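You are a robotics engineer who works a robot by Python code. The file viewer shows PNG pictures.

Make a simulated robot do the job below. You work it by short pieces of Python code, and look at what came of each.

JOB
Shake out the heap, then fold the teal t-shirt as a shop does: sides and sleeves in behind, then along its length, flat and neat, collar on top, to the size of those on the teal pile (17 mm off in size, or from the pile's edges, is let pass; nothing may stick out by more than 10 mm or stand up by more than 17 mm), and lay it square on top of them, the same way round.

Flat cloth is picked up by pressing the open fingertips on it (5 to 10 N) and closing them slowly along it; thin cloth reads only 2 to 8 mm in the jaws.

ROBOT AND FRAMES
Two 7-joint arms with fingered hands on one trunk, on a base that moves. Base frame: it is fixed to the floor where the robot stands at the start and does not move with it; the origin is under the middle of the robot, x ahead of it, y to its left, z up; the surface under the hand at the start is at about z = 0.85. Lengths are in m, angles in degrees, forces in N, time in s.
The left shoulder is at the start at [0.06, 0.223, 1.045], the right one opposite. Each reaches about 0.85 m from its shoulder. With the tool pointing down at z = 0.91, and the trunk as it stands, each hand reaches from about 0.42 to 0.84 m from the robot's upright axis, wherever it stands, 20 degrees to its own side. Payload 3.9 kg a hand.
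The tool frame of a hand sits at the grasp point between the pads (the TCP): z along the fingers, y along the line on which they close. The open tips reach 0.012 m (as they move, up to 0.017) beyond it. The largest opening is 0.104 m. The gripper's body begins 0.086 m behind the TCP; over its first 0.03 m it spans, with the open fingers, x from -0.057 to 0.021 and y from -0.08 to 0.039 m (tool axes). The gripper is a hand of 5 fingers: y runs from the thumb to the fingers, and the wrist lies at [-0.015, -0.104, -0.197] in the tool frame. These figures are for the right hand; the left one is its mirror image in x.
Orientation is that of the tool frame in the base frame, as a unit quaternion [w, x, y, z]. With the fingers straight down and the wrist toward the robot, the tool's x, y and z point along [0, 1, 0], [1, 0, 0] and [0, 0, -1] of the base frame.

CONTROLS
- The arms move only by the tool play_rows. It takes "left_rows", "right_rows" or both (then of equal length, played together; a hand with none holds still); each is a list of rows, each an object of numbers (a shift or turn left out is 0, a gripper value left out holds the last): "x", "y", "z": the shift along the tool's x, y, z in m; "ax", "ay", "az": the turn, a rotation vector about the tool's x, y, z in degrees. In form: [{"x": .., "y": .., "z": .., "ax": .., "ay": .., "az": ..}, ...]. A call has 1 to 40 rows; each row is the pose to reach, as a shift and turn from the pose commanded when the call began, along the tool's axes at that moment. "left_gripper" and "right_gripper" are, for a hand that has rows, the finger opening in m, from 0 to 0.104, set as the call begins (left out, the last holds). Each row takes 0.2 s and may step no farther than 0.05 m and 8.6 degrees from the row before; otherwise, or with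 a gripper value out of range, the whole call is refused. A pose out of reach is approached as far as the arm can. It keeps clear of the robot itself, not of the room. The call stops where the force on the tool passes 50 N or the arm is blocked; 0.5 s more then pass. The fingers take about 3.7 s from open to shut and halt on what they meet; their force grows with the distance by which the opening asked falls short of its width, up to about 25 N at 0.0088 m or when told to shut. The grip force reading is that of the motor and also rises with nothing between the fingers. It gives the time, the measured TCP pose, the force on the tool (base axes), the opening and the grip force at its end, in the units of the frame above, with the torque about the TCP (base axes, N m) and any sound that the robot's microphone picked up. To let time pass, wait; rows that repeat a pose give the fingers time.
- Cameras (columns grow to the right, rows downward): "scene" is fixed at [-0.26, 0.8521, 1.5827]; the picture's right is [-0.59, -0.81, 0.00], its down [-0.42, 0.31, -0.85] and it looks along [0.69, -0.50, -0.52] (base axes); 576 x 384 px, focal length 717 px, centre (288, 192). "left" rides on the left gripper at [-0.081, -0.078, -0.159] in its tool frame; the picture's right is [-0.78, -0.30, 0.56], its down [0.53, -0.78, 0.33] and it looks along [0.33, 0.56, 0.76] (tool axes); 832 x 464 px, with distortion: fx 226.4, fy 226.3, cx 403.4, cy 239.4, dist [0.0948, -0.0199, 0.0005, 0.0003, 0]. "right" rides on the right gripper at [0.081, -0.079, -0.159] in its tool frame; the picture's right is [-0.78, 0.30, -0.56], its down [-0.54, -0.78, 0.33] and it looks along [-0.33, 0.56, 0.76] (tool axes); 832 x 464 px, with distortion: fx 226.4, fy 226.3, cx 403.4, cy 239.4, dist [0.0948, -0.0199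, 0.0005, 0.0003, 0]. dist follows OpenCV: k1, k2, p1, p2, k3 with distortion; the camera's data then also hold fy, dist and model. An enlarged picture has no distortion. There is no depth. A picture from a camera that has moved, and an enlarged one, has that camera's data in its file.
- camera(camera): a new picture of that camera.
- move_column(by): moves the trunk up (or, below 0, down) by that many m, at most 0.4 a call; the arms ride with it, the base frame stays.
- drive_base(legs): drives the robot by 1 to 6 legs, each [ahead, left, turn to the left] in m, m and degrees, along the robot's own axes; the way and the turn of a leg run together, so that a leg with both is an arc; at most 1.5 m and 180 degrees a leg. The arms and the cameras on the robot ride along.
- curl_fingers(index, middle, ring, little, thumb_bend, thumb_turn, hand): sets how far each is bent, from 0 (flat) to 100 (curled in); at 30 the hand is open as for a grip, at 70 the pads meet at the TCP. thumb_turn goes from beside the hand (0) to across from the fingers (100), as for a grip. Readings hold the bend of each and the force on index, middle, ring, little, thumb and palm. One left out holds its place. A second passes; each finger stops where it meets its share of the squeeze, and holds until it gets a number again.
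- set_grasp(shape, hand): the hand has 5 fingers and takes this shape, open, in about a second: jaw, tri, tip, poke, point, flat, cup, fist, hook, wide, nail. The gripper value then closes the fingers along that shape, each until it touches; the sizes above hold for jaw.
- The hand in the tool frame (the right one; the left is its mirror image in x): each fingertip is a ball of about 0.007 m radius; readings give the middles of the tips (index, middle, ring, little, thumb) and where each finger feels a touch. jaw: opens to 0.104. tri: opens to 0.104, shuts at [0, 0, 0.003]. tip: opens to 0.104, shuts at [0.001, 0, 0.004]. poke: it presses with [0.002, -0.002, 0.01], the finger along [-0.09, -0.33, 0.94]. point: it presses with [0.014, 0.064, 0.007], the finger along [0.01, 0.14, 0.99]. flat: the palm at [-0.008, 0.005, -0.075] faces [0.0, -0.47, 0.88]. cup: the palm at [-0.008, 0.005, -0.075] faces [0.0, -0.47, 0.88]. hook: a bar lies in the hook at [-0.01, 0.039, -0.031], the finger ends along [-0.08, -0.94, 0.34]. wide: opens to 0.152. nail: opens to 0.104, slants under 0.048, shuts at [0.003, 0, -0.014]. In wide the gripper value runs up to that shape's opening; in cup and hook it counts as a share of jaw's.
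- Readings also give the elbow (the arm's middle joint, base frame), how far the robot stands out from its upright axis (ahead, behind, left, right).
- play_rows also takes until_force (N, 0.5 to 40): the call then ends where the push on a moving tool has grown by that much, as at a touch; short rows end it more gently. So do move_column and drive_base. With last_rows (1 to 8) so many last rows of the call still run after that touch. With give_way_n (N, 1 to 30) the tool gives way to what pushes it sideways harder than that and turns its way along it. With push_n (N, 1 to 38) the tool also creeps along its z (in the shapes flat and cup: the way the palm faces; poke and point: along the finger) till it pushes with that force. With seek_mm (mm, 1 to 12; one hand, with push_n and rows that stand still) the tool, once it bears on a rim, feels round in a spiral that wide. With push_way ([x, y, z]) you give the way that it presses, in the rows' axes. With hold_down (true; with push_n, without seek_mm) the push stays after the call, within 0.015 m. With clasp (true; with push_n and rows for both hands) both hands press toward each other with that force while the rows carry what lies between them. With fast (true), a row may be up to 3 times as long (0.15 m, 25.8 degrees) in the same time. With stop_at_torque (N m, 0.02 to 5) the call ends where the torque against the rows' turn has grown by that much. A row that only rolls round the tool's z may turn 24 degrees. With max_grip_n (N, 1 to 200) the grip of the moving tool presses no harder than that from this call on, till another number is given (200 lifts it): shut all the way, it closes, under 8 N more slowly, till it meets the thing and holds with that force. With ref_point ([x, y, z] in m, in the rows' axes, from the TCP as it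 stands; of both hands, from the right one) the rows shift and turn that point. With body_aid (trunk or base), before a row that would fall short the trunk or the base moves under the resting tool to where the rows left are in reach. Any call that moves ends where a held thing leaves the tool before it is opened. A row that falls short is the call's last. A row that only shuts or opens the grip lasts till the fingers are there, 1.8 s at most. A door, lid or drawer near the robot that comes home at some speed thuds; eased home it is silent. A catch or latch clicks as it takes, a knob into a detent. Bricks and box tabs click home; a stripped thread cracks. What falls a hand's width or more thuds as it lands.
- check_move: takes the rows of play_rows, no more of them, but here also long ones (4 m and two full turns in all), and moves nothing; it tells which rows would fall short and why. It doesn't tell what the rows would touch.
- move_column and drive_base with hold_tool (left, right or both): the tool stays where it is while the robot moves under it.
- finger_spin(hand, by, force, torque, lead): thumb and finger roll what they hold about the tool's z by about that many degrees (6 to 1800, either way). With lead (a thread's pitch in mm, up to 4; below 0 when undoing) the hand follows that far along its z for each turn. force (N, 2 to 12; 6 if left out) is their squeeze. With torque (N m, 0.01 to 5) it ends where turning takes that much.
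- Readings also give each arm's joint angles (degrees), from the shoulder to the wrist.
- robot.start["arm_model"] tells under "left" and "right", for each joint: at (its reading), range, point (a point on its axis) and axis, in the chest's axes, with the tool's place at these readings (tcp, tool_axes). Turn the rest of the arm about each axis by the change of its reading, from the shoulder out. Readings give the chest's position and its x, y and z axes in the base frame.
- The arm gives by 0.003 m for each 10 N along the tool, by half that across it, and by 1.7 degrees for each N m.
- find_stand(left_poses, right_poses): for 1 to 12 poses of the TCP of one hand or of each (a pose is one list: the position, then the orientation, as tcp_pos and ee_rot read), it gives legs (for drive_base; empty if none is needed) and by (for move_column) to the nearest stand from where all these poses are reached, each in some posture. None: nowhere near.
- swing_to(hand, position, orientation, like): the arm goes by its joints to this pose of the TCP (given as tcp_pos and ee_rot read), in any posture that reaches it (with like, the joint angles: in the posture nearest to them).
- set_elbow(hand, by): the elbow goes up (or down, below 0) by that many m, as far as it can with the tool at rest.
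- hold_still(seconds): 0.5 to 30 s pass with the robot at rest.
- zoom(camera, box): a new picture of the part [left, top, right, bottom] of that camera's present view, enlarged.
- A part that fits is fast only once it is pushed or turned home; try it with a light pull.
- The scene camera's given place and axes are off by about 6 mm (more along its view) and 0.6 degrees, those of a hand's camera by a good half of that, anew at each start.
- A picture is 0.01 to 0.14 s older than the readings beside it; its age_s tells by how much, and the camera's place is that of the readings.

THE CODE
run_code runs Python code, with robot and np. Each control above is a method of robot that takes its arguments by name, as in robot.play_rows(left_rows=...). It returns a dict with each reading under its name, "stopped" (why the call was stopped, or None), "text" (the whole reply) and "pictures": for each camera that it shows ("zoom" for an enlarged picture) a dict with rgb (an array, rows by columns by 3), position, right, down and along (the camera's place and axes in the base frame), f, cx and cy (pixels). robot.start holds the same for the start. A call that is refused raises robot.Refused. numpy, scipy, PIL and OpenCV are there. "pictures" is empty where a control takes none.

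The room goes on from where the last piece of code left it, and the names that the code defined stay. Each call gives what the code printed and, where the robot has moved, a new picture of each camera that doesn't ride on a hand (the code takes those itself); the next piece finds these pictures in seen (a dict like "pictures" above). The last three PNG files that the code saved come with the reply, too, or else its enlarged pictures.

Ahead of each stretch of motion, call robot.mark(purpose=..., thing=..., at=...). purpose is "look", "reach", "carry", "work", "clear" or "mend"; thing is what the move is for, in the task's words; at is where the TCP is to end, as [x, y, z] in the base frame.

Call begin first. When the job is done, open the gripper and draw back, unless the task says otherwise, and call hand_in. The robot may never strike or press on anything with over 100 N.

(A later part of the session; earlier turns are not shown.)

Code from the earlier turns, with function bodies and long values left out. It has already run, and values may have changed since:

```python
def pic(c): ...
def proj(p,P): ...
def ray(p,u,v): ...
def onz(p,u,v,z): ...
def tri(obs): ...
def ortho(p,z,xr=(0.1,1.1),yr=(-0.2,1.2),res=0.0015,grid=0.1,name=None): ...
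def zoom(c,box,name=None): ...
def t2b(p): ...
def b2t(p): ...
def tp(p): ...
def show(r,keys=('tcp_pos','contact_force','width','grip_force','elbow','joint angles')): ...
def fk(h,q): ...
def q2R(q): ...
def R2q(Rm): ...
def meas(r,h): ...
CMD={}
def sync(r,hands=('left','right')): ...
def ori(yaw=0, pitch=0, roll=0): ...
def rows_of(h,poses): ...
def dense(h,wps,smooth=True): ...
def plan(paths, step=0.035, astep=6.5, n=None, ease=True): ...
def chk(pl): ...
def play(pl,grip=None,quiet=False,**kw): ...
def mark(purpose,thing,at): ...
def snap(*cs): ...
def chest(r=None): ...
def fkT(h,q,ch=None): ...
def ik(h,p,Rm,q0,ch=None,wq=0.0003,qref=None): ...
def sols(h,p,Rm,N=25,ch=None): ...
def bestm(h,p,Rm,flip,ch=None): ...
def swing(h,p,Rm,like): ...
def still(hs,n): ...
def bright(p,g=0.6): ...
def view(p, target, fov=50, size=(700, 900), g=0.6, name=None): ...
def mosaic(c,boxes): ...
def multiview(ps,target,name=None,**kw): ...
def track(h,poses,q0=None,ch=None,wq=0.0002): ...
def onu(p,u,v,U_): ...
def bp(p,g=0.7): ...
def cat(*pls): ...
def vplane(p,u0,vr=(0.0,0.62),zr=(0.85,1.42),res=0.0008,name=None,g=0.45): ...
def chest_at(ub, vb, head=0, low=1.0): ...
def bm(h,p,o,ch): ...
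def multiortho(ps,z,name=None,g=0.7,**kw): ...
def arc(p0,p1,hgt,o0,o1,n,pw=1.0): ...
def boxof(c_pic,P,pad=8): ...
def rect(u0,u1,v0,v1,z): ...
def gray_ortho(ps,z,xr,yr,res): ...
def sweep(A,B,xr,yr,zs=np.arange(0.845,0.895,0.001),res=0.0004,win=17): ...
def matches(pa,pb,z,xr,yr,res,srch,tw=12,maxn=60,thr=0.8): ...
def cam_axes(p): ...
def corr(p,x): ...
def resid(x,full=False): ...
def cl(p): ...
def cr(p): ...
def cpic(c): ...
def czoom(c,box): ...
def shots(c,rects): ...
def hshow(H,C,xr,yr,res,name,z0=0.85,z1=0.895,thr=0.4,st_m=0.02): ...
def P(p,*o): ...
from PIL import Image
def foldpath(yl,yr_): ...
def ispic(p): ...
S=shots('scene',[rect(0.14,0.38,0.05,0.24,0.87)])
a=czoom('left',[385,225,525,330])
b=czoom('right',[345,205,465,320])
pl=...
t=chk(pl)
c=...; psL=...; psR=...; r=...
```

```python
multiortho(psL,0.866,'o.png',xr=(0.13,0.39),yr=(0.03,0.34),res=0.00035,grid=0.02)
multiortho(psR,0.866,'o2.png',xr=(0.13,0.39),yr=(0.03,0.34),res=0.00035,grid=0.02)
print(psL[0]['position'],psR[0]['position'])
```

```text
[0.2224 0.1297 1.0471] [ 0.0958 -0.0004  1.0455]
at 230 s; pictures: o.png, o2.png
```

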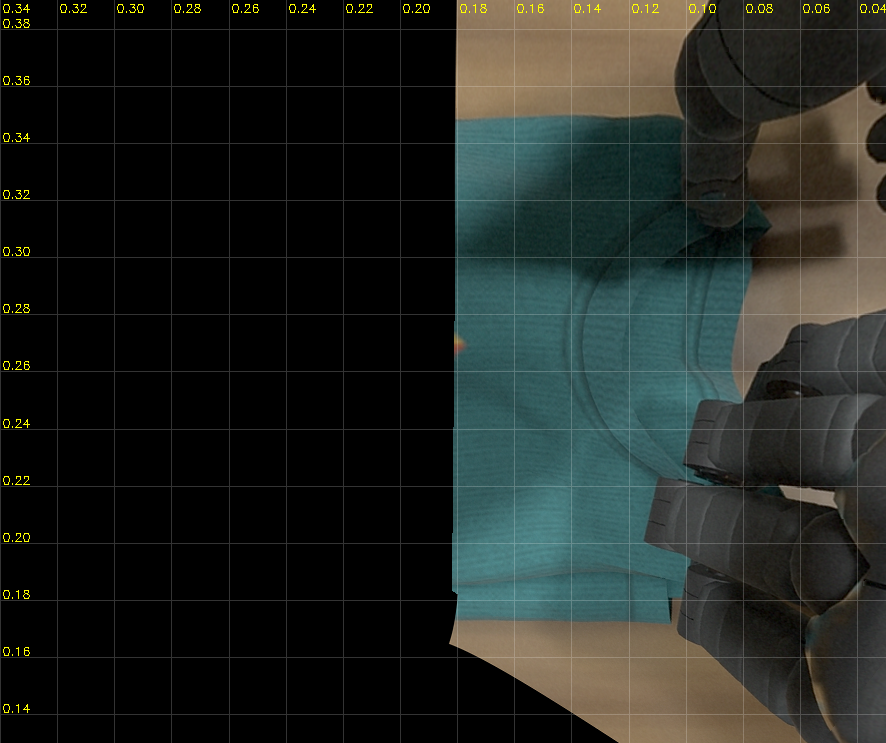

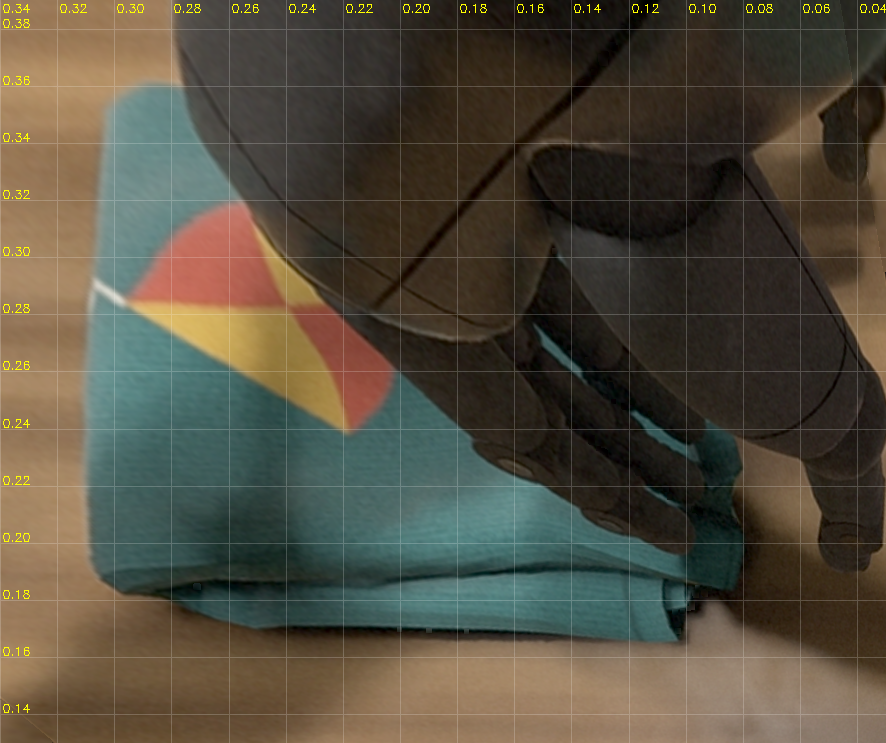

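```python
pl=plan({'left':[P((0.317,0.066,0.915),-80,0),P((0.325,0.13,0.955),-84,0),P((0.335,0.27,0.965),-88,0)],
         'right':[P((0.191,0.064,0.915),78,0),P((0.180,0.07,0.95),80,0),P((0.165,0.09,0.97),84,0)]},step=0.035)
t=chk(pl); print(t[:200])
if t.startswith('every row'):
    mark('reach','teal t-shirt, corners of the fold',(0.335,0.27,0.965))
    r=play(pl,grip={'left':0.05,'right':0.05})
    A1=shots('left',[rect(0.15,0.37,0.05,0.32,0.87)]); B1=shots('right',[rect(0.15,0.38,0.05,0.33,0.87)])
    multiortho(A1,0.872,'o.png',xr=(0.13,0.39),yr=(0.03,0.34),res=0.00035,grid=0.02)
    Image.fromarray(bright(A1[-1],0.7)).save('l.png')
    Image.fromarray(bright(B1[-1],0.7)).save('r.png')
    print(A1[0]['position'],B1[0]['position'])
```

```text
every row is in reach
left fingertips at the last pose, as now bent (base frame): [[0.66, 0.43, 0.961], [0.676, 0.436, 0.961], [0.69, 0.442, 0.965], [0.706, 0.446, 0.977], [0.644, 0.484, 0.962]]
right
t 233.3 stopped None base [0.0993, 0.257, 20.7] [-0.256  0.28 ]
  left tcpT [0.3341 0.2699 0.9653] F [-0.5 -0.4  0.1] w 0.0492 g 0.0 elbT [0.12 0.57 1.11] [108.4, 14.9, -86.5, 58.8, 120.3, -72.8, -45.6]
  right tcpT [0.1664 0.089  0.9711] F [ 0.5 -0.1 -0.7] w 0.048 g 0.1 elbT [-0.03 -0.22  1.07] [100.2, 61.9, -70.4, 110.8, 117.9, -77.6, -32.5]
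[0.2497 0.345  1.1261] [0.0752 0.0143 1.129 ]
at 233 s; pictures: scene, o.png, l.png, r.png
```

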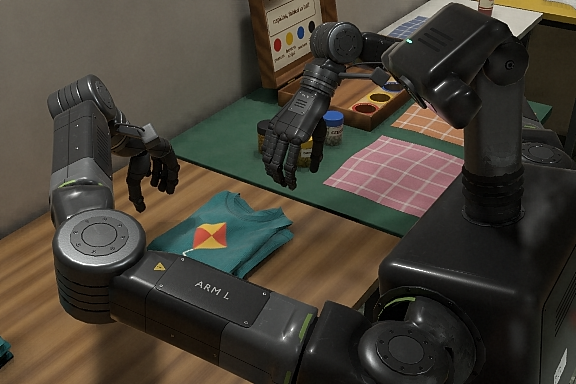

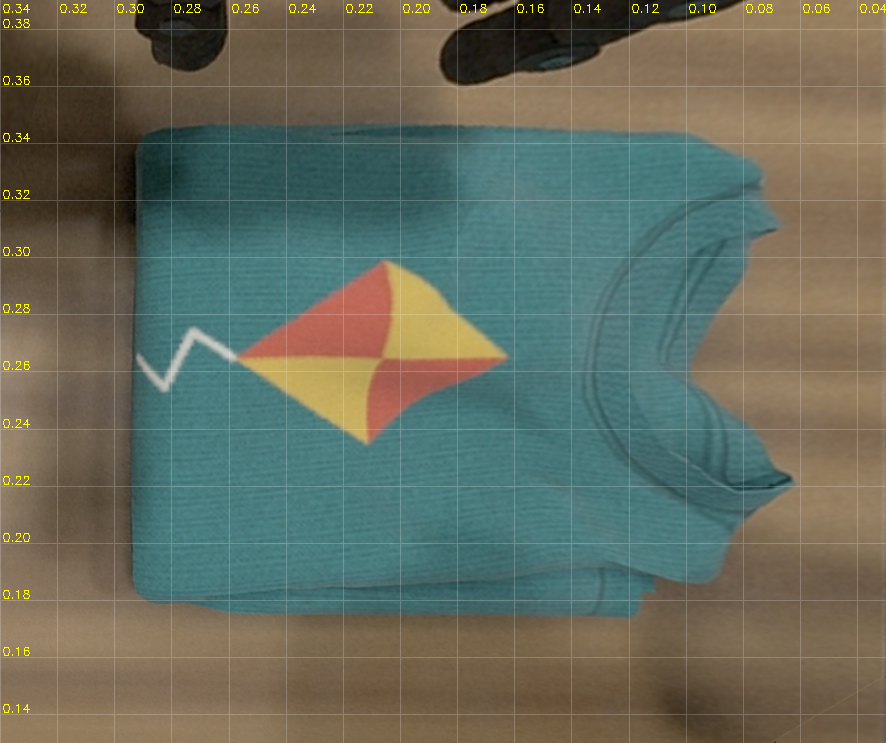

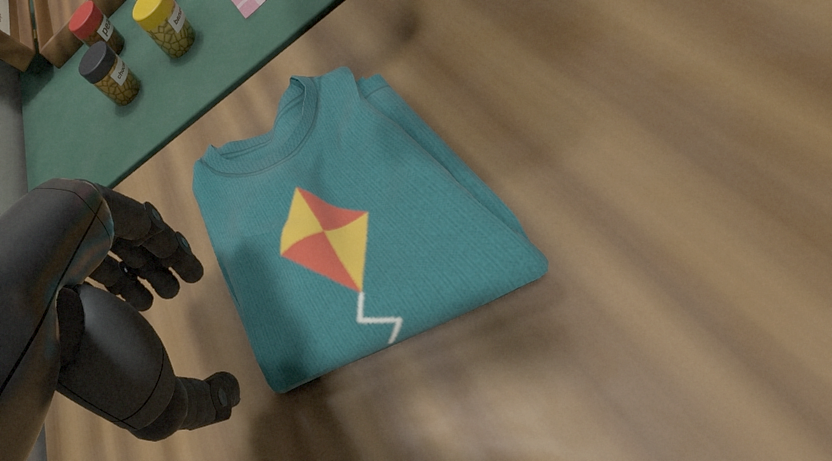

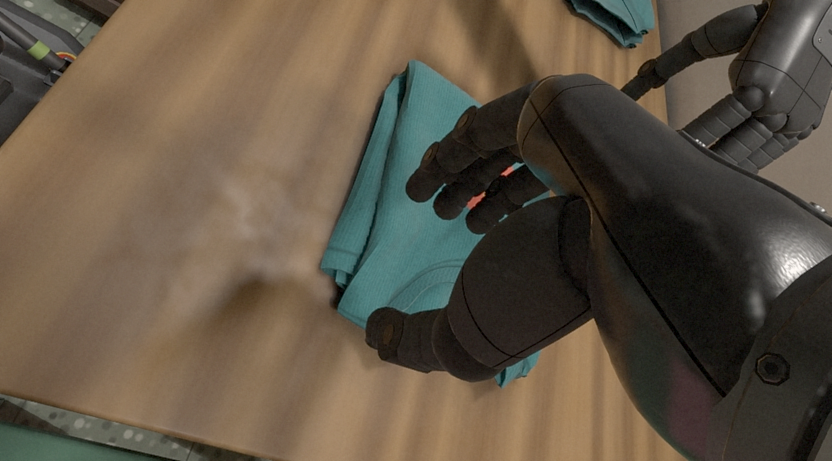

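```python
xr=(0.16,0.36);yr=(0.05,0.31);res=0.0004
zs=np.arange(0.85,0.905,0.001)
Hs=[];Cs=[]
for Bp in [B1[-1],psL[-1],psR[-1]]:
    H,C=sweep(A1[-1],Bp,xr,yr,zs=zs,res=res,win=21); Hs.append(H);Cs.append(C)
Hs=np.array(Hs);Cs=np.array(Cs); k=Cs.argmax(0); H=np.take_along_axis(Hs,k[None],0)[0]; C=Cs.max(0)
hshow(H,C,xr,yr,res,'h.png',z0=0.85,z1=0.9,thr=0.4,st_m=0.02)
c=czoom('scene',[140,175,305,285]); Image.fromarray(bright(c,0.65)).resize((1152,768)).save('s.png')
def t2(pa,a,pb,b):
    return tri([(pa,*a),(pb,*b)])
zl=czoom('left',[370,150,620,330]); Image.fromarray(bright(zl,0.7)).save('l.png')
```

```text
Traceback (most recent call last):
  File "code72", line 24, in sweep
    a=gray_ortho(A,z,xr,yr,res); b=gray_ortho(B,z,xr,yr,res); ok=uniform_filter(((a>0)&(b>0)).astype(np.float32),win+12)>0.99
  File "code72", line 16, in gray_ortho
    im=ortho(p,z,xr=xr,yr=yr,res=res,grid=0).astype(np.float32).sum(-1)
       ~~~~~^^^^^^^^^^^^^^^^^^^^^^^^^^^^^^^^
  File "code2", line 38, in ortho
    uv=proj(p,np.stack([X,Y,np.full_like(X,z)],-1))
  File "code2", line 7, in proj
    P=np.asarray(P,float); d=P-p['position']
                               ~^^^^^^^^^^^^
TypeError: string indices must be integers, not 'str'
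at 233 s; pictures: none, as the robot has not moved
```

```python
Hs=[];Cs=[]
for Bp in [B1,psL,psR]:
    H,C=sweep(A1,Bp,xr,yr,zs=zs,res=res,win=21); Hs.append(H);Cs.append(C)
Hs=np.array(Hs);Cs=np.array(Cs); k=Cs.argmax(0); H=np.take_along_axis(Hs,k[None],0)[0]; C=Cs.max(0)
hshow(H,C,xr,yr,res,'h.png',z0=0.85,z1=0.9,thr=0.4,st_m=0.02)
c=czoom('scene',[140,175,305,285]); Image.fromarray(bright(c,0.65)).resize((1152,768)).save('s.png')
zl=czoom('left',[370,150,620,330]); Image.fromarray(bright(zl,0.7)).save('l.png')
```

```text
at 233 s; pictures: h.png, s.png, l.png
```

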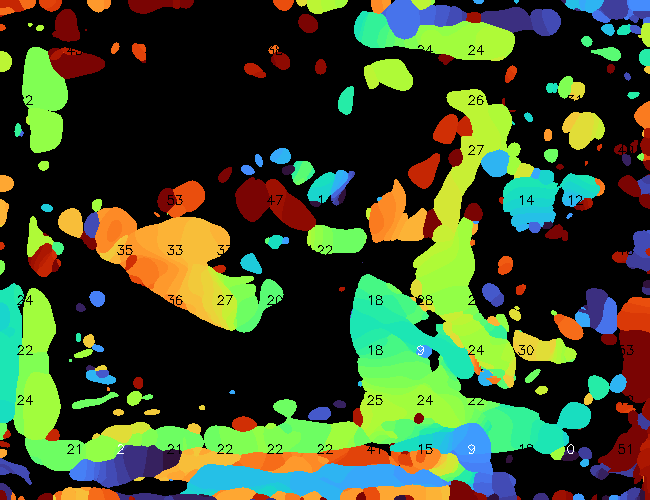

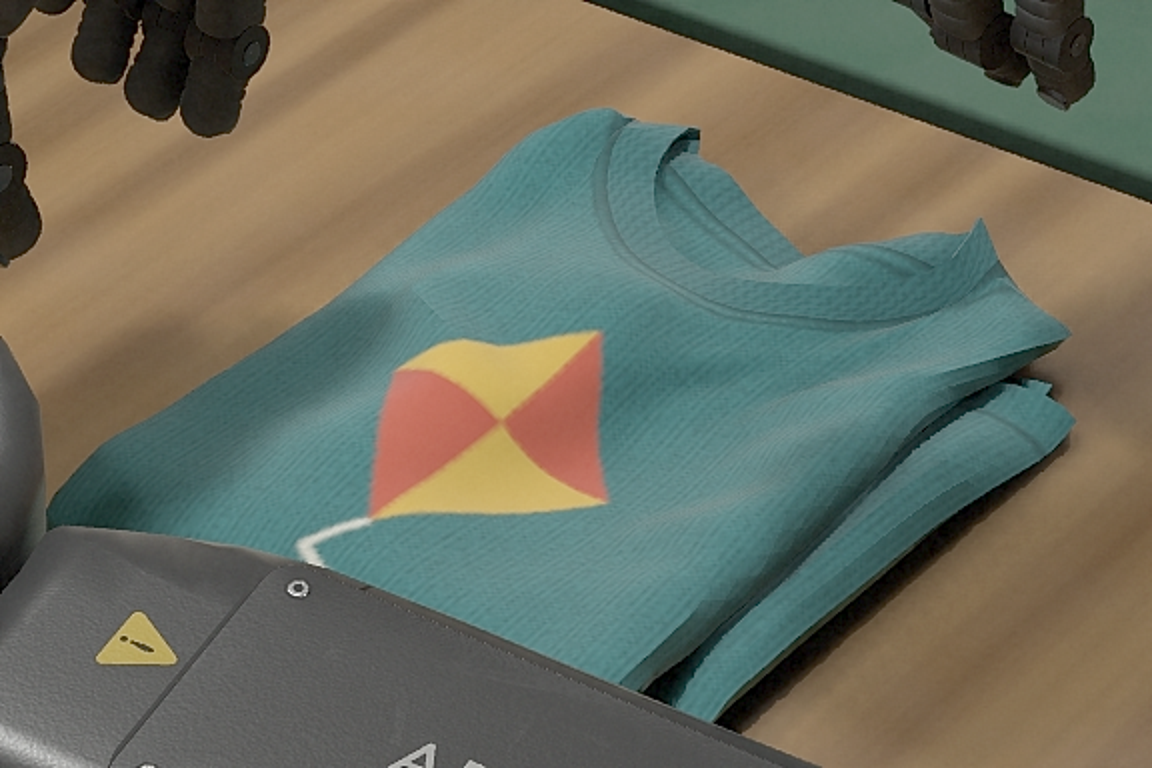

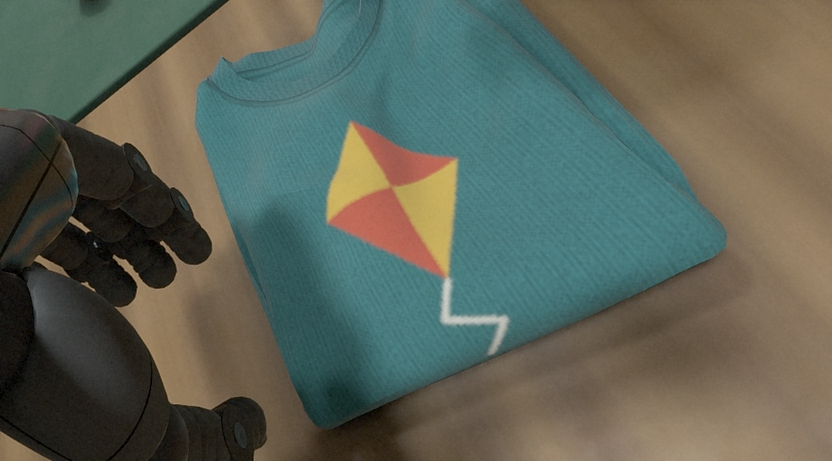

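```python
def tiles(c,us,vs,z=0.88):
    return shots(c,[rect(u0,u1,v0,v1,z) for u0,u1 in us for v0,v1 in vs])
A2=tiles('left',[(0.17,0.27),(0.255,0.355)],[(0.06,0.15),(0.14,0.225),(0.215,0.30)])
print([round(p['f']) for p in A2])
pl=plan({'right':[P((0.172,0.18,0.972),86,0),P((0.180,0.275,0.965),88,0)]},step=0.04)
t=chk(pl); print(t[:200])
if t.startswith('every row'):
    mark('reach','teal t-shirt, corners of the fold',(0.18,0.275,0.965))
    r=play(pl)
    B2=tiles('right',[(0.17,0.27),(0.255,0.355)],[(0.13,0.225),(0.215,0.30)])
    print([round(p['f']) for p in B2],B2[0]['position'])
    H,C=sweep(A2,B2,xr,yr,zs=zs,res=0.0003,win=25)
    hshow(H,C,xr,yr,0.0003,'h.png',z0=0.85,z1=0.9,thr=0.3,st_m=0.015)
    Image.fromarray(bright(B2[0],0.7)).save('r.png')
    multiortho(B2,0.88,'o.png',xr=xr,yr=yr,res=0.0003,grid=0.02)
```

```text
[226, 1079, 962, 803, 1180, 1059, 903]
every row is in reach
right fingertips at the last pose, as now bent (base frame): [[0.494, 0.435, 0.962], [0.51, 0.441, 0.962], [0.525, 0.447, 0.966], [0.539, 0.453, 0.978], [0.52, 0.376, 0.963]]
t 235.4 stopped None base [0.0993, 0.257, 20.7] [-0.256  0.28 ]
  left tcpT [0.3343 0.2706 0.9655] F [-0.3 -0.4  0.1] w 0.0492 g 0.0 elbT [0.12 0.57 1.11] [108.6, 14.9, -86.5, 58.8, 120.3, -72.9, -45.4]
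  right tcpT [0.1804 0.2751 0.9663] F [ 0.6 -0.  -0.4] w 0.048 g 0.0 elbT [ 0.09 -0.1   1.08] [102.8, 32.5, -75.0, 104.1, 107.0, -70.0, -15.5]
[226, 853, 919, 1118, 1004] [0.0955 0.194  1.1247]
at 235 s; pictures: scene, h.png, r.png, o.png
```

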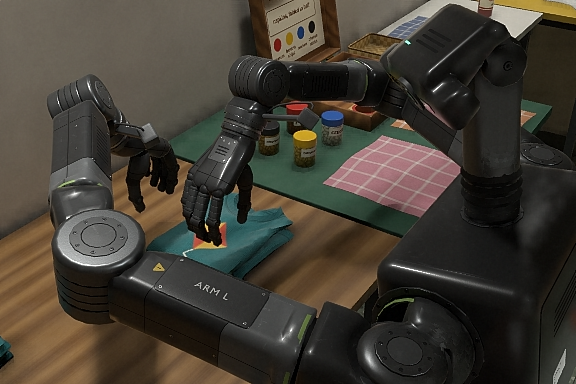

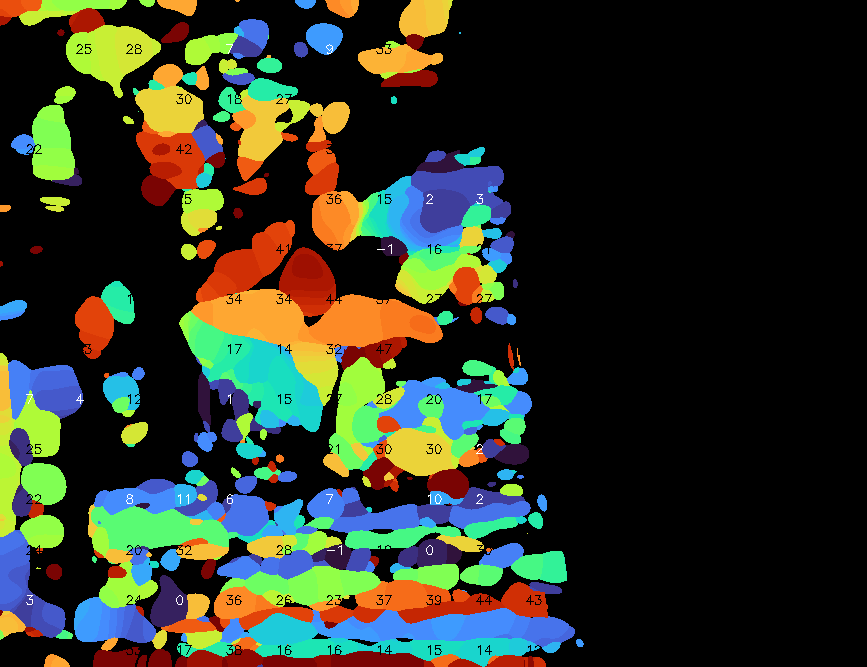

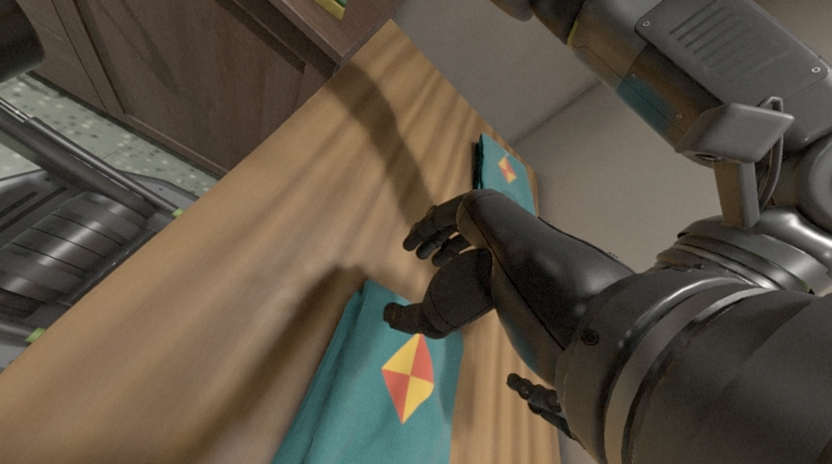

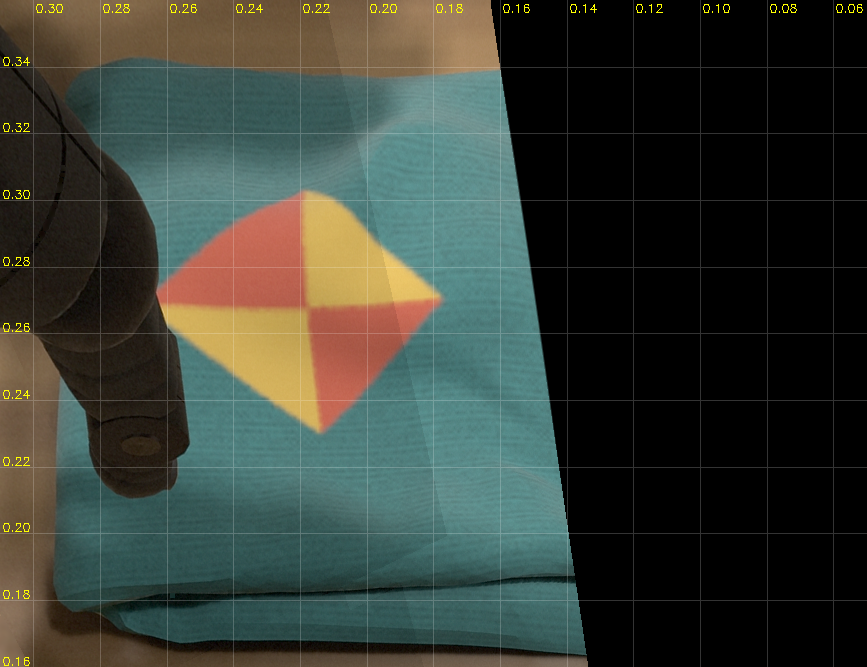

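```python
def shifted(ps,d):
    out=[]
    for p in ps:
        q=dict(p); q['position']=np.array(p['position'])+np.array(d); out.append(q)
    return out
xr2=(0.225,0.31);yr2=(0.17,0.255)
for dv in [0,-0.001,-0.002,-0.003,-0.004,-0.005,-0.006,-0.007]:
    H,C=sweep(A2,shifted(B2,(0,dv,0)),xr2,yr2,zs=np.arange(0.868,0.898,0.001),res=0.0004,win=19)
    print(dv,C.mean().round(3),np.median(H).round(4))
```

```text
0 0.49 0.881
-0.001 0.535 0.883
-0.002 0.588 0.885
-0.003 0.657 0.886
-0.004 0.589 0.886
-0.005 0.515 0.886
-0.006 0.464 0.886
-0.007 0.439 0.886
at 235 s; pictures: none, as the robot has not moved
```

```python
H,C=sweep(A2,shifted(B2,(0,-0.0031,0)),(0.16,0.36),(0.13,0.31),zs=np.arange(0.858,0.900,0.0005),res=0.00025,win=27)
hshow(H,C,(0.16,0.36),(0.13,0.31),0.00025,'h.png',z0=0.86,z1=0.9,thr=0.22,st_m=0.012)
H2,C2=sweep(A2,psL,(0.16,0.36),(0.05,0.19),zs=np.arange(0.852,0.900,0.0005),res=0.00025,win=27)
hshow(H2,C2,(0.16,0.36),(0.05,0.19),0.00025,'h2.png',z0=0.86,z1=0.9,thr=0.22,st_m=0.012)
```

```text
at 235 s; pictures: h.png, h2.png
```

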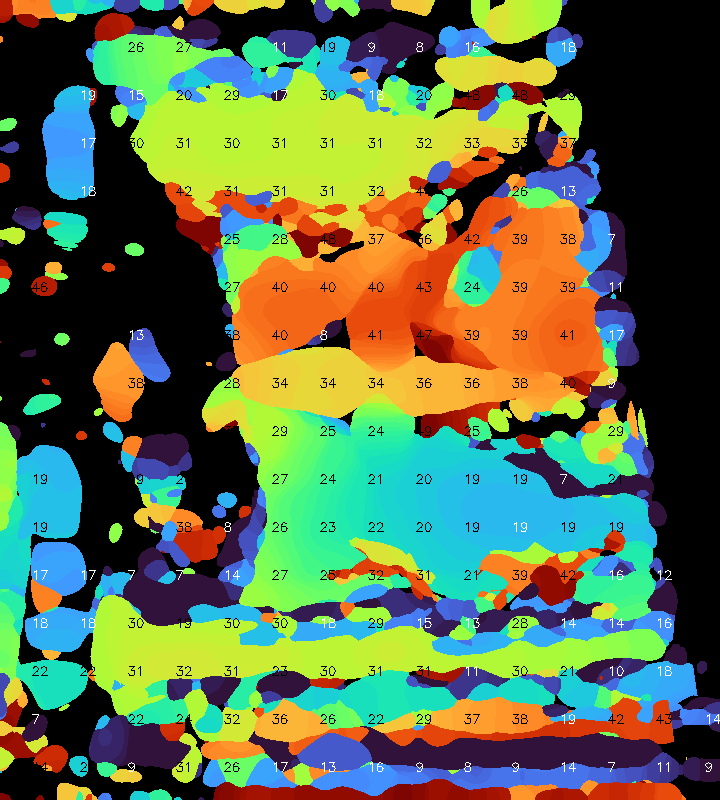

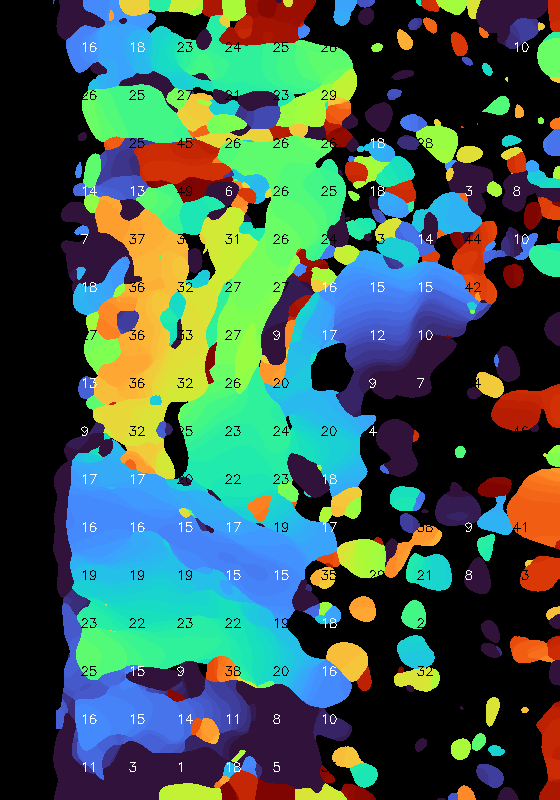

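```python
n_t=np.array([0,-0.47,0.88]); n_t/=np.linalg.norm(n_t); palm_t=np.array([-0.008,0.005,-0.075])
for p_ in (28,-28): print(p_,(ori(0,p_)@n_t).round(3))
PIT=28 if (ori(0,28)@n_t)[2]<-0.99 else -28
def flatpose(c,yaw,z,ahead=0.035,h='right'):
    R=ori(yaw,PIT); pt=palm_t*np.array([1 if h=='right' else -1,1,1])
    d=np.array([np.cos(np.radians(yaw)),np.sin(np.radians(yaw)),0])
    palm=np.array([c[0],c[1],z])-ahead*d
    return (palm-R@pt,R)
for yaw in (30,45,60,75):
    a=flatpose((0.283,0.20),yaw,0.93); b=flatpose((0.283,0.20),yaw,0.866)
    pl=plan({'right':[a,b]})
    print(yaw,b[0].round(3),'wrist',(b[0]+b[1]@np.array([-0.015,-0.104,-0.197])).round(3),chk(pl)[:160])
# bias of the stereo on bare table
for nm,A_,B_,xr_,yr_ in [('LR',A2,shifted(B2,(0,-0.0031,0)),(0.10,0.155),(0.16,0.26)),('LL',A2,psL,(0.36,0.40),(0.12,0.17))]:
    H_,C_=sweep(A_,B_,xr_,yr_,zs=np.arange(0.84,0.865,0.0005),res=0.0005,win=41); m=C_>0.3; print(nm,m.mean().round(2),np.percentile(H_[m],[25,50,75]) if m.any() else None)
```

```text
28 [-0.002  0.    -1.   ]
-28 [-0.83   0.    -0.558]
30 [0.275 0.205 0.797] wrist [0.123 0.1   0.923] every row is in reach
right fingertips at the last pose, as now bent (base frame): [[0.638, 0.402, 0.81], [0.652, 0.392, 0.81], [0.663, 0.381, 0.814], [0.673, 0
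45 [0.274 0.203 0.797] wrist [0.155 0.062 0.923] every row is in reach
right fingertips at the last pose, as now bent (base frame): [[0.631, 0.403, 0.81], [0.646, 0.396, 0.81], [0.661, 0.388, 0.814], [0.673, 0
60 [0.274 0.2   0.797] wrist [0.195 0.033 0.923] every row is in reach
right fingertips at the last pose, as now bent (base frame): [[0.623, 0.401, 0.81], [0.64, 0.399, 0.81], [0.656, 0.395, 0.814], [0.671, 0.
75 [0.274 0.198 0.797] wrist [0.241 0.016 0.923] every row is in reach
right fingertips at the last pose, as now bent (base frame): [[0.616, 0.398, 0.81], [0.633, 0.399, 0.81], [0.649, 0.4, 0.814], [0.666, 0.3
LR 0.36 [0.8525 0.8535 0.854 ]
LL 0.0 None
at 235 s; pictures: scene
```

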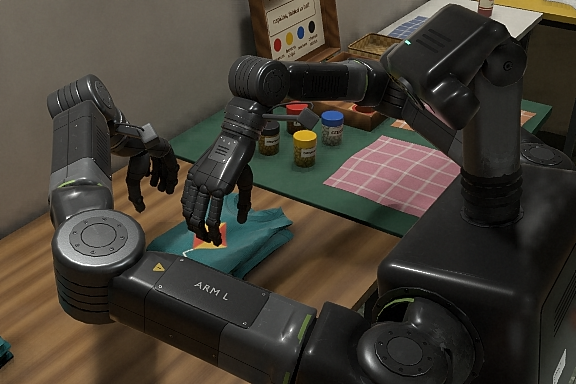

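```python
mark('work','teal t-shirt, press the fold flat',flatpose((0.283,0.20),55,0.866)[0])
r=robot.set_grasp(shape='flat',hand='right'); sync(r)
ft=np.array(r['right_fingertips']); print(ft, ((ft-palm_t)@n_t).round(4))
a=flatpose((0.25,0.22),68,0.975); b=flatpose((0.283,0.20),55,0.915)
pl=plan({'right':[a,b],'left':[P((0.338,0.33,0.985),-88,0),P((0.34,0.36,0.99),-88,0)]},step=0.03)
t=chk(pl); print(t[:700])
if t.startswith('every row'):
    r=play(pl)
    ps=shots('left',[rect(0.12,0.38,0.03,0.33,0.88)]); Image.fromarray(bright(ps[-1],0.7)).save('l.png')
    c=czoom('scene',[140,150,350,290]); Image.fromarray(bright(c,0.65)).resize((1152,768)).save('s.png')
```

```text
[[ 0.0113  0.0926 -0.0199]
 [-0.0115  0.1005 -0.0139]
 [-0.0325  0.0935 -0.0201]
 [-0.0537  0.0697 -0.0302]
 [ 0.0443  0.0547 -0.0461]] [0.0073 0.0089 0.0067 0.009  0.0021]
every row is in reach
left fingertips at the last pose, as now bent (base frame): [[0.636, 0.511, 0.986], [0.651, 0.517, 0.986], [0.666, 0.523, 0.99], [0.682, 0.527, 1.002], [0.616, 0.572, 0.986]]
right fingertips at the last pose, as now bent (base frame): [[0.631, 0.443, 0.907], [0.654, 0.447, 0.906], [0.673, 0.435, 0.909], [0.688, 0.403, 0.907], [0.588, 0.408, 0.913]]
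t 238.8 stopped None base [0.0993, 0.257, 20.7] [-0.256  0.28 ]
  left tcpT [0.3395 0.3597 0.9902] F [-0.1 -0.3 -0.1] w 0.0492 g 0.0 elbT [0.1  0.62 1.12] [109.9, 24.8, -84.7, 60.0, 122.9, -79.5, -51.3]
  right tcpT [0.2747 0.2009 0.8465] F [ 0.2 -0.2 -0.5] w 0.096 g 0.2 elbT [-0.01 -0.2   0.98] [75.9, 54.5, -76.7, 111.5, 74.1, -24.4, 1.3]
at 239 s; pictures: scene, l.png, s.png
```

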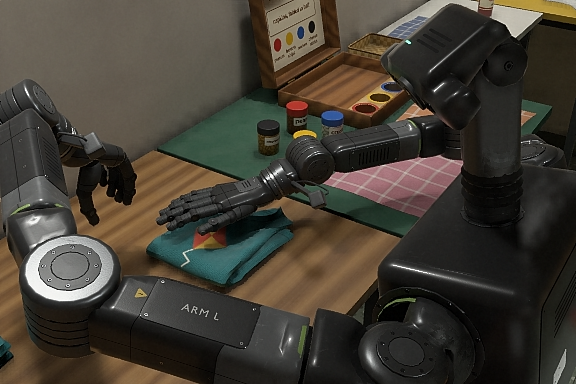

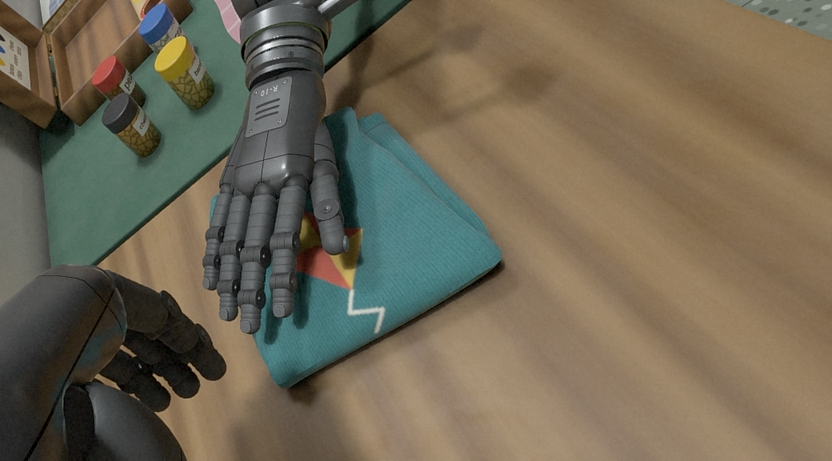

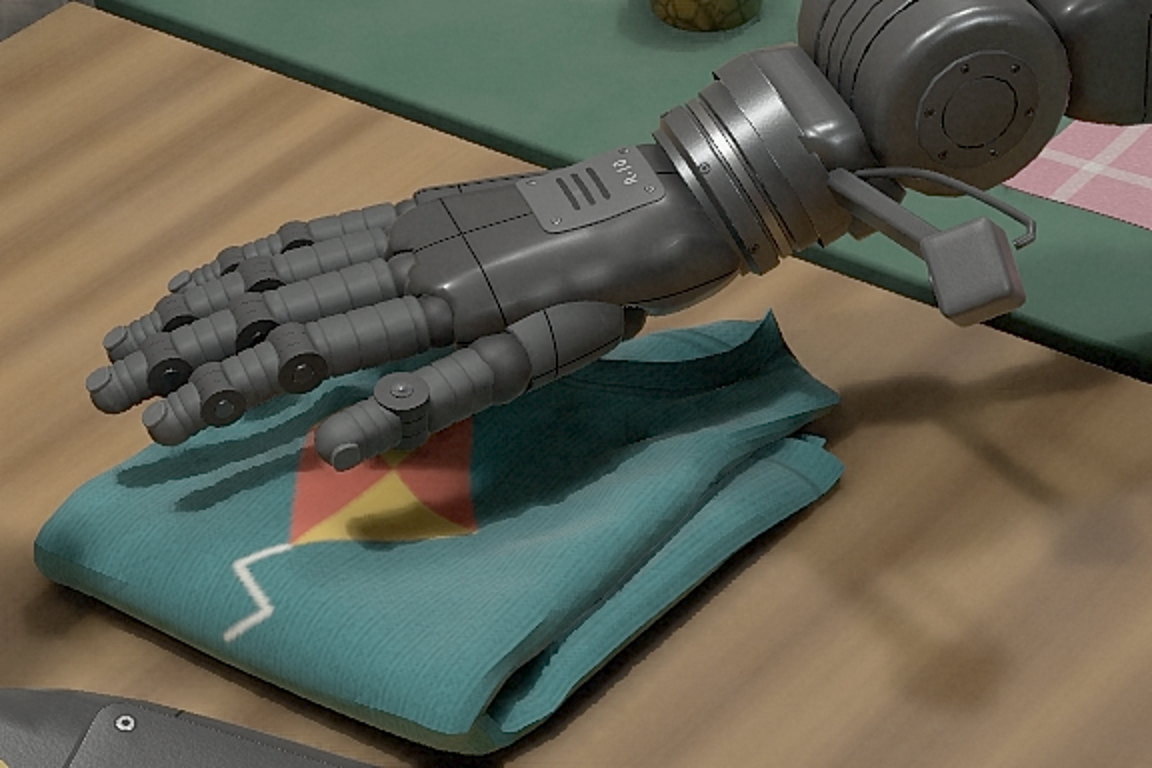

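```python
PIT0=PIT; PIT=PIT0+3
a=flatpose((0.272,0.205),68,0.903); b=flatpose((0.272,0.205),68,0.882); c_=flatpose((0.272,0.205),68,0.858)
pl=plan({'right':[a,b]},step=0.012); print(chk(cat(pl,{'right':[c_]}))[:500])
r=play(pl)
r=play(plan({'right':[c_]},step=0.004,ease=False),until_force=10)
r=play(still(['right'],4),push_n=14)
print('palm z',(CMD['right'][0]+CMD['right'][1]@palm_t).round(4)); print({k:v for k,v in r.items() if k.startswith('right_') and ('finger' in k or 'touch' in k)})
c=czoom('scene',[140,150,350,290]); Image.fromarray(bright(c,0.65)).resize((1152,768)).save('s.png')
ps=shots('left',[rect(0.12,0.38,0.03,0.33,0.88)]); Image.fromarray(bright(ps[-1],0.7)).save('l.png')
```

```text
every row is in reach
right fingertips at the last pose, as now bent (base frame): [[0.602, 0.443, 0.862], [0.625, 0.454, 0.862], [0.646, 0.444, 0.861], [0.668, 0.418, 0.861], [0.573, 0.399, 0.86]]
t 240.5 stopped None base [0.0993, 0.257, 20.7] [-0.256  0.28 ]
  left tcpT [0.3397 0.3597 0.9902] F [-0.2 -0.2  0.1] w 0.0492 g 0.0 elbT [0.1  0.62 1.12] [109.9, 24.8, -84.8, 60.0, 122.9, -79.5, -51.3]
  right tcpT [0.2649 0.2077 0.8151] F [ 0.7 -0.1 -0.2] w 0.096 g 0.0 elbT [-0.01 -0.19  0.95] [66.9, 51.6, -70.0, 102.8, 111.5, -28.0, -46.1]
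right off target by [0.0008 0.0001 0.0109]
t 242.6 stopped stopped in row 7 (right hand): the force on the tool changed by as much as was asked; the commanded pose now lies on the row's line, as far along as the tool got base [0.0993, 0.257, 20.7] [-0.256  0.28 ]
  left tcpT [0.3395 0.3594 0.99  ] F [ 0.1 -0.8  0.2] w 0.0492 g 0.1 elbT [0.1  0.62 1.12] [109.9, 24.7, -84.8, 59.9, 123.0, -79.6, -51.3]
  right tcpT [0.2652 0.2075 0.802 ] F [-0.  -0.4  3.7] w 0.096 g 0.0 elbT [-0.01 -0.18  0.94] [65.9, 51.1, -70.7, 101.7, 112.6, -27.3, -48.5]
right off target by [ 0.0001 -0.0005 -0.0023]
t 244.0 stopped None base [0.0992, 0.257, 20.7] [-0.256  0.28 ]
  left tcpT [0.3389 0.3598 0.9901] F [-0.3 -0.4  0.1] w 0.0492 g 0.1 elbT [0.1  0.62 1.12] [109.9, 24.6, -84.8, 59.6, 123.0, -79.6, -51.5]
  right tcpT [0.2653 0.207  0.7997] F [-1.6  0.1 13.1] w 0.096 g 0.0 elbT [-0.01 -0.18  0.94] [65.6, 50.9, -70.5, 101.3, 112.4, -27.4, -48.8]
palm z [0.2595 0.1726 0.8668]
{'right_finger forces': [0.0, 0.0, 0.0, 0.0, 0.0, 0.0], 'right_fingertips': [[0.0123, 0.0961, -0.0246], [-0.0108, 0.1057, -0.021], [-0.0322, 0.0966, -0.0237], [-0.0551, 0.0757, -0.0367], [0.0409, 0.0567, -0.0472]]}
at 244 s; pictures: scene, s.png, l.png
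```

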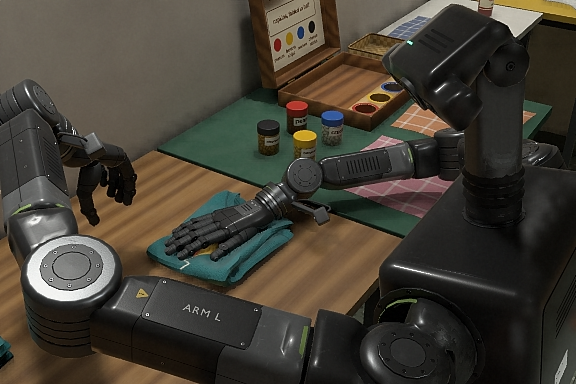

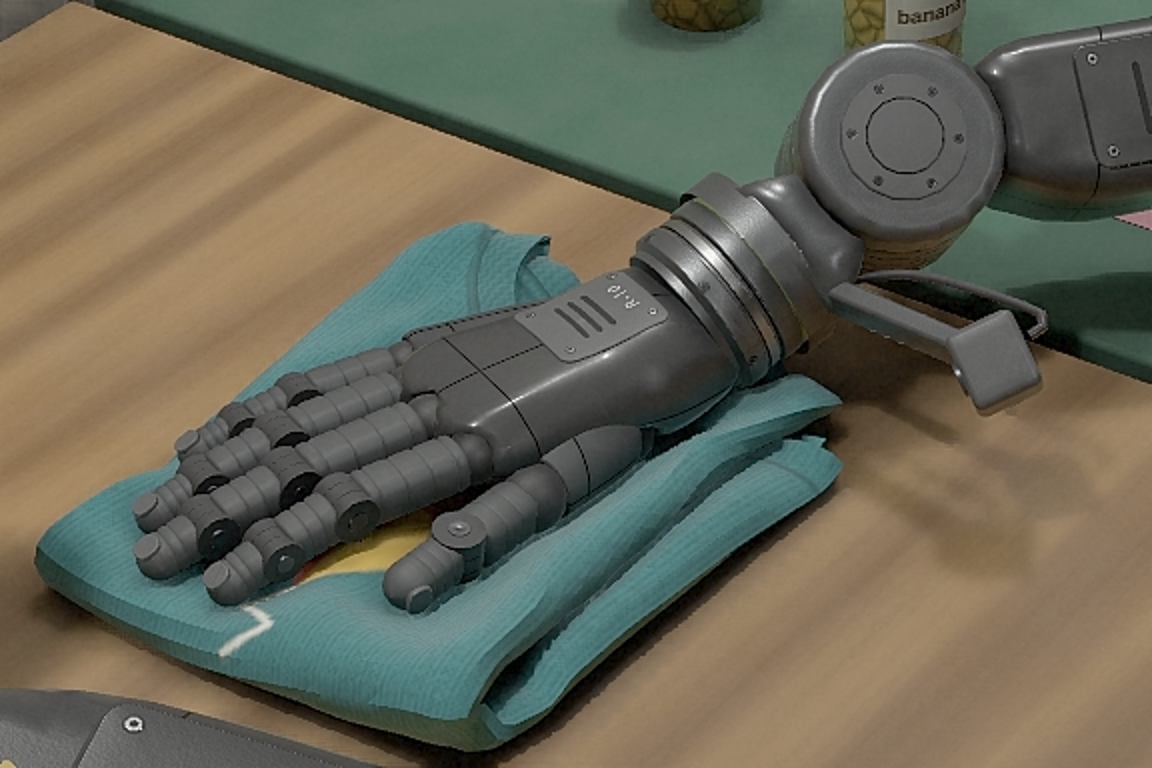

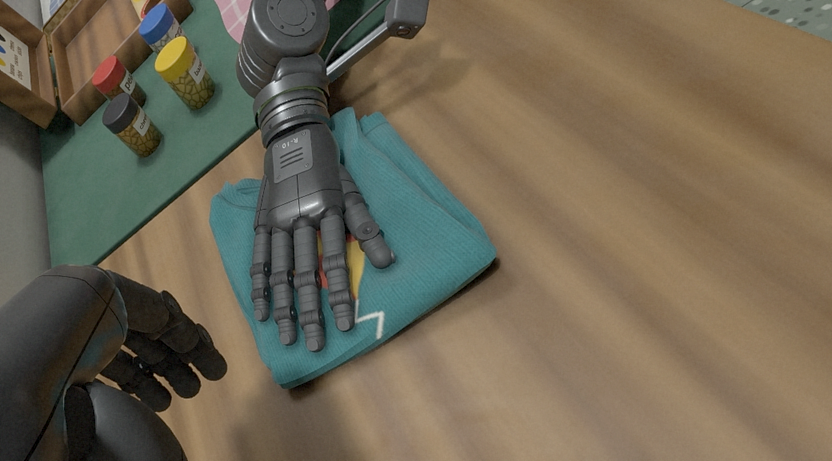

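```python
mark('reach','teal t-shirt, corners of the fold',(0.18,0.275,0.965))
p0,R0=CMD['right']
pl=plan({'right':[(p0+np.array([0,0,0.045]),R0),flatpose((0.235,0.225),76,0.975),P((0.180,0.275,0.965),88,0)]},step=0.03)
t=chk(pl); print(t[:200])
if t.startswith('every row'):
    r=play(pl); r=robot.set_grasp(shape='jaw',hand='right'); sync(r); show(r)
    A3=tiles('left',[(0.17,0.27),(0.255,0.355)],[(0.06,0.15),(0.14,0.225),(0.215,0.30)])
    B3=tiles('right',[(0.17,0.27),(0.255,0.355)],[(0.13,0.225),(0.215,0.30)])
    multiortho(B3,0.88,'o.png',xr=xr,yr=yr,res=0.0003,grid=0.02)
    c=czoom('scene',[140,175,305,285]); Image.fromarray(bright(c,0.65)).resize((1152,768)).save('s.png')
    Image.fromarray(bright(A3[0],0.7)).save('l.png')
```

```text
every row is in reach
right fingertips at the last pose, as now bent (base frame): [[0.467, 0.493, 0.983], [0.485, 0.51, 0.978], [0.508, 0.508, 0.982], [0.536, 0.496, 0.994], [0.452, 0.446, 1.005]]
t 247.4 stopped None base [0.0993, 0.257, 20.7] [-0.256  0.28 ]
  left tcpT [0.3396 0.3602 0.9902] F [-0.2 -0.5  0. ] w 0.0492 g 0.0 elbT [0.1  0.62 1.12] [109.9, 24.8, -84.8, 60.1, 122.9, -79.5, -51.3]
  right tcpT [0.1798 0.2748 0.9579] F [0.8 0.2 0. ] w 0.096 g 0.0 elbT [ 0.08 -0.11  1.09] [103.8, 33.5, -78.2, 104.9, 107.9, -66.9, -16.5]
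t 248.3 stopped None base [0.0993, 0.257, 20.7] [-0.256  0.28 ]
  left tcpT [0.3396 0.3602 0.9901] F [-0.2 -0.5  0. ] w 0.0492 g 0.2 elbT [0.1  0.62 1.12] [109.9, 24.8, -84.8, 60.1, 122.9, -79.5, -51.3]
  right tcpT [0.1799 0.2746 0.9578] F [ 0.8  0.  -0.1] w 0.0996 g 0.1 elbT [ 0.08 -0.11  1.09] [103.8, 33.6, -78.2, 104.9, 107.9, -66.9, -16.5]
at 248 s; pictures: scene, o.png, s.png, l.png
```

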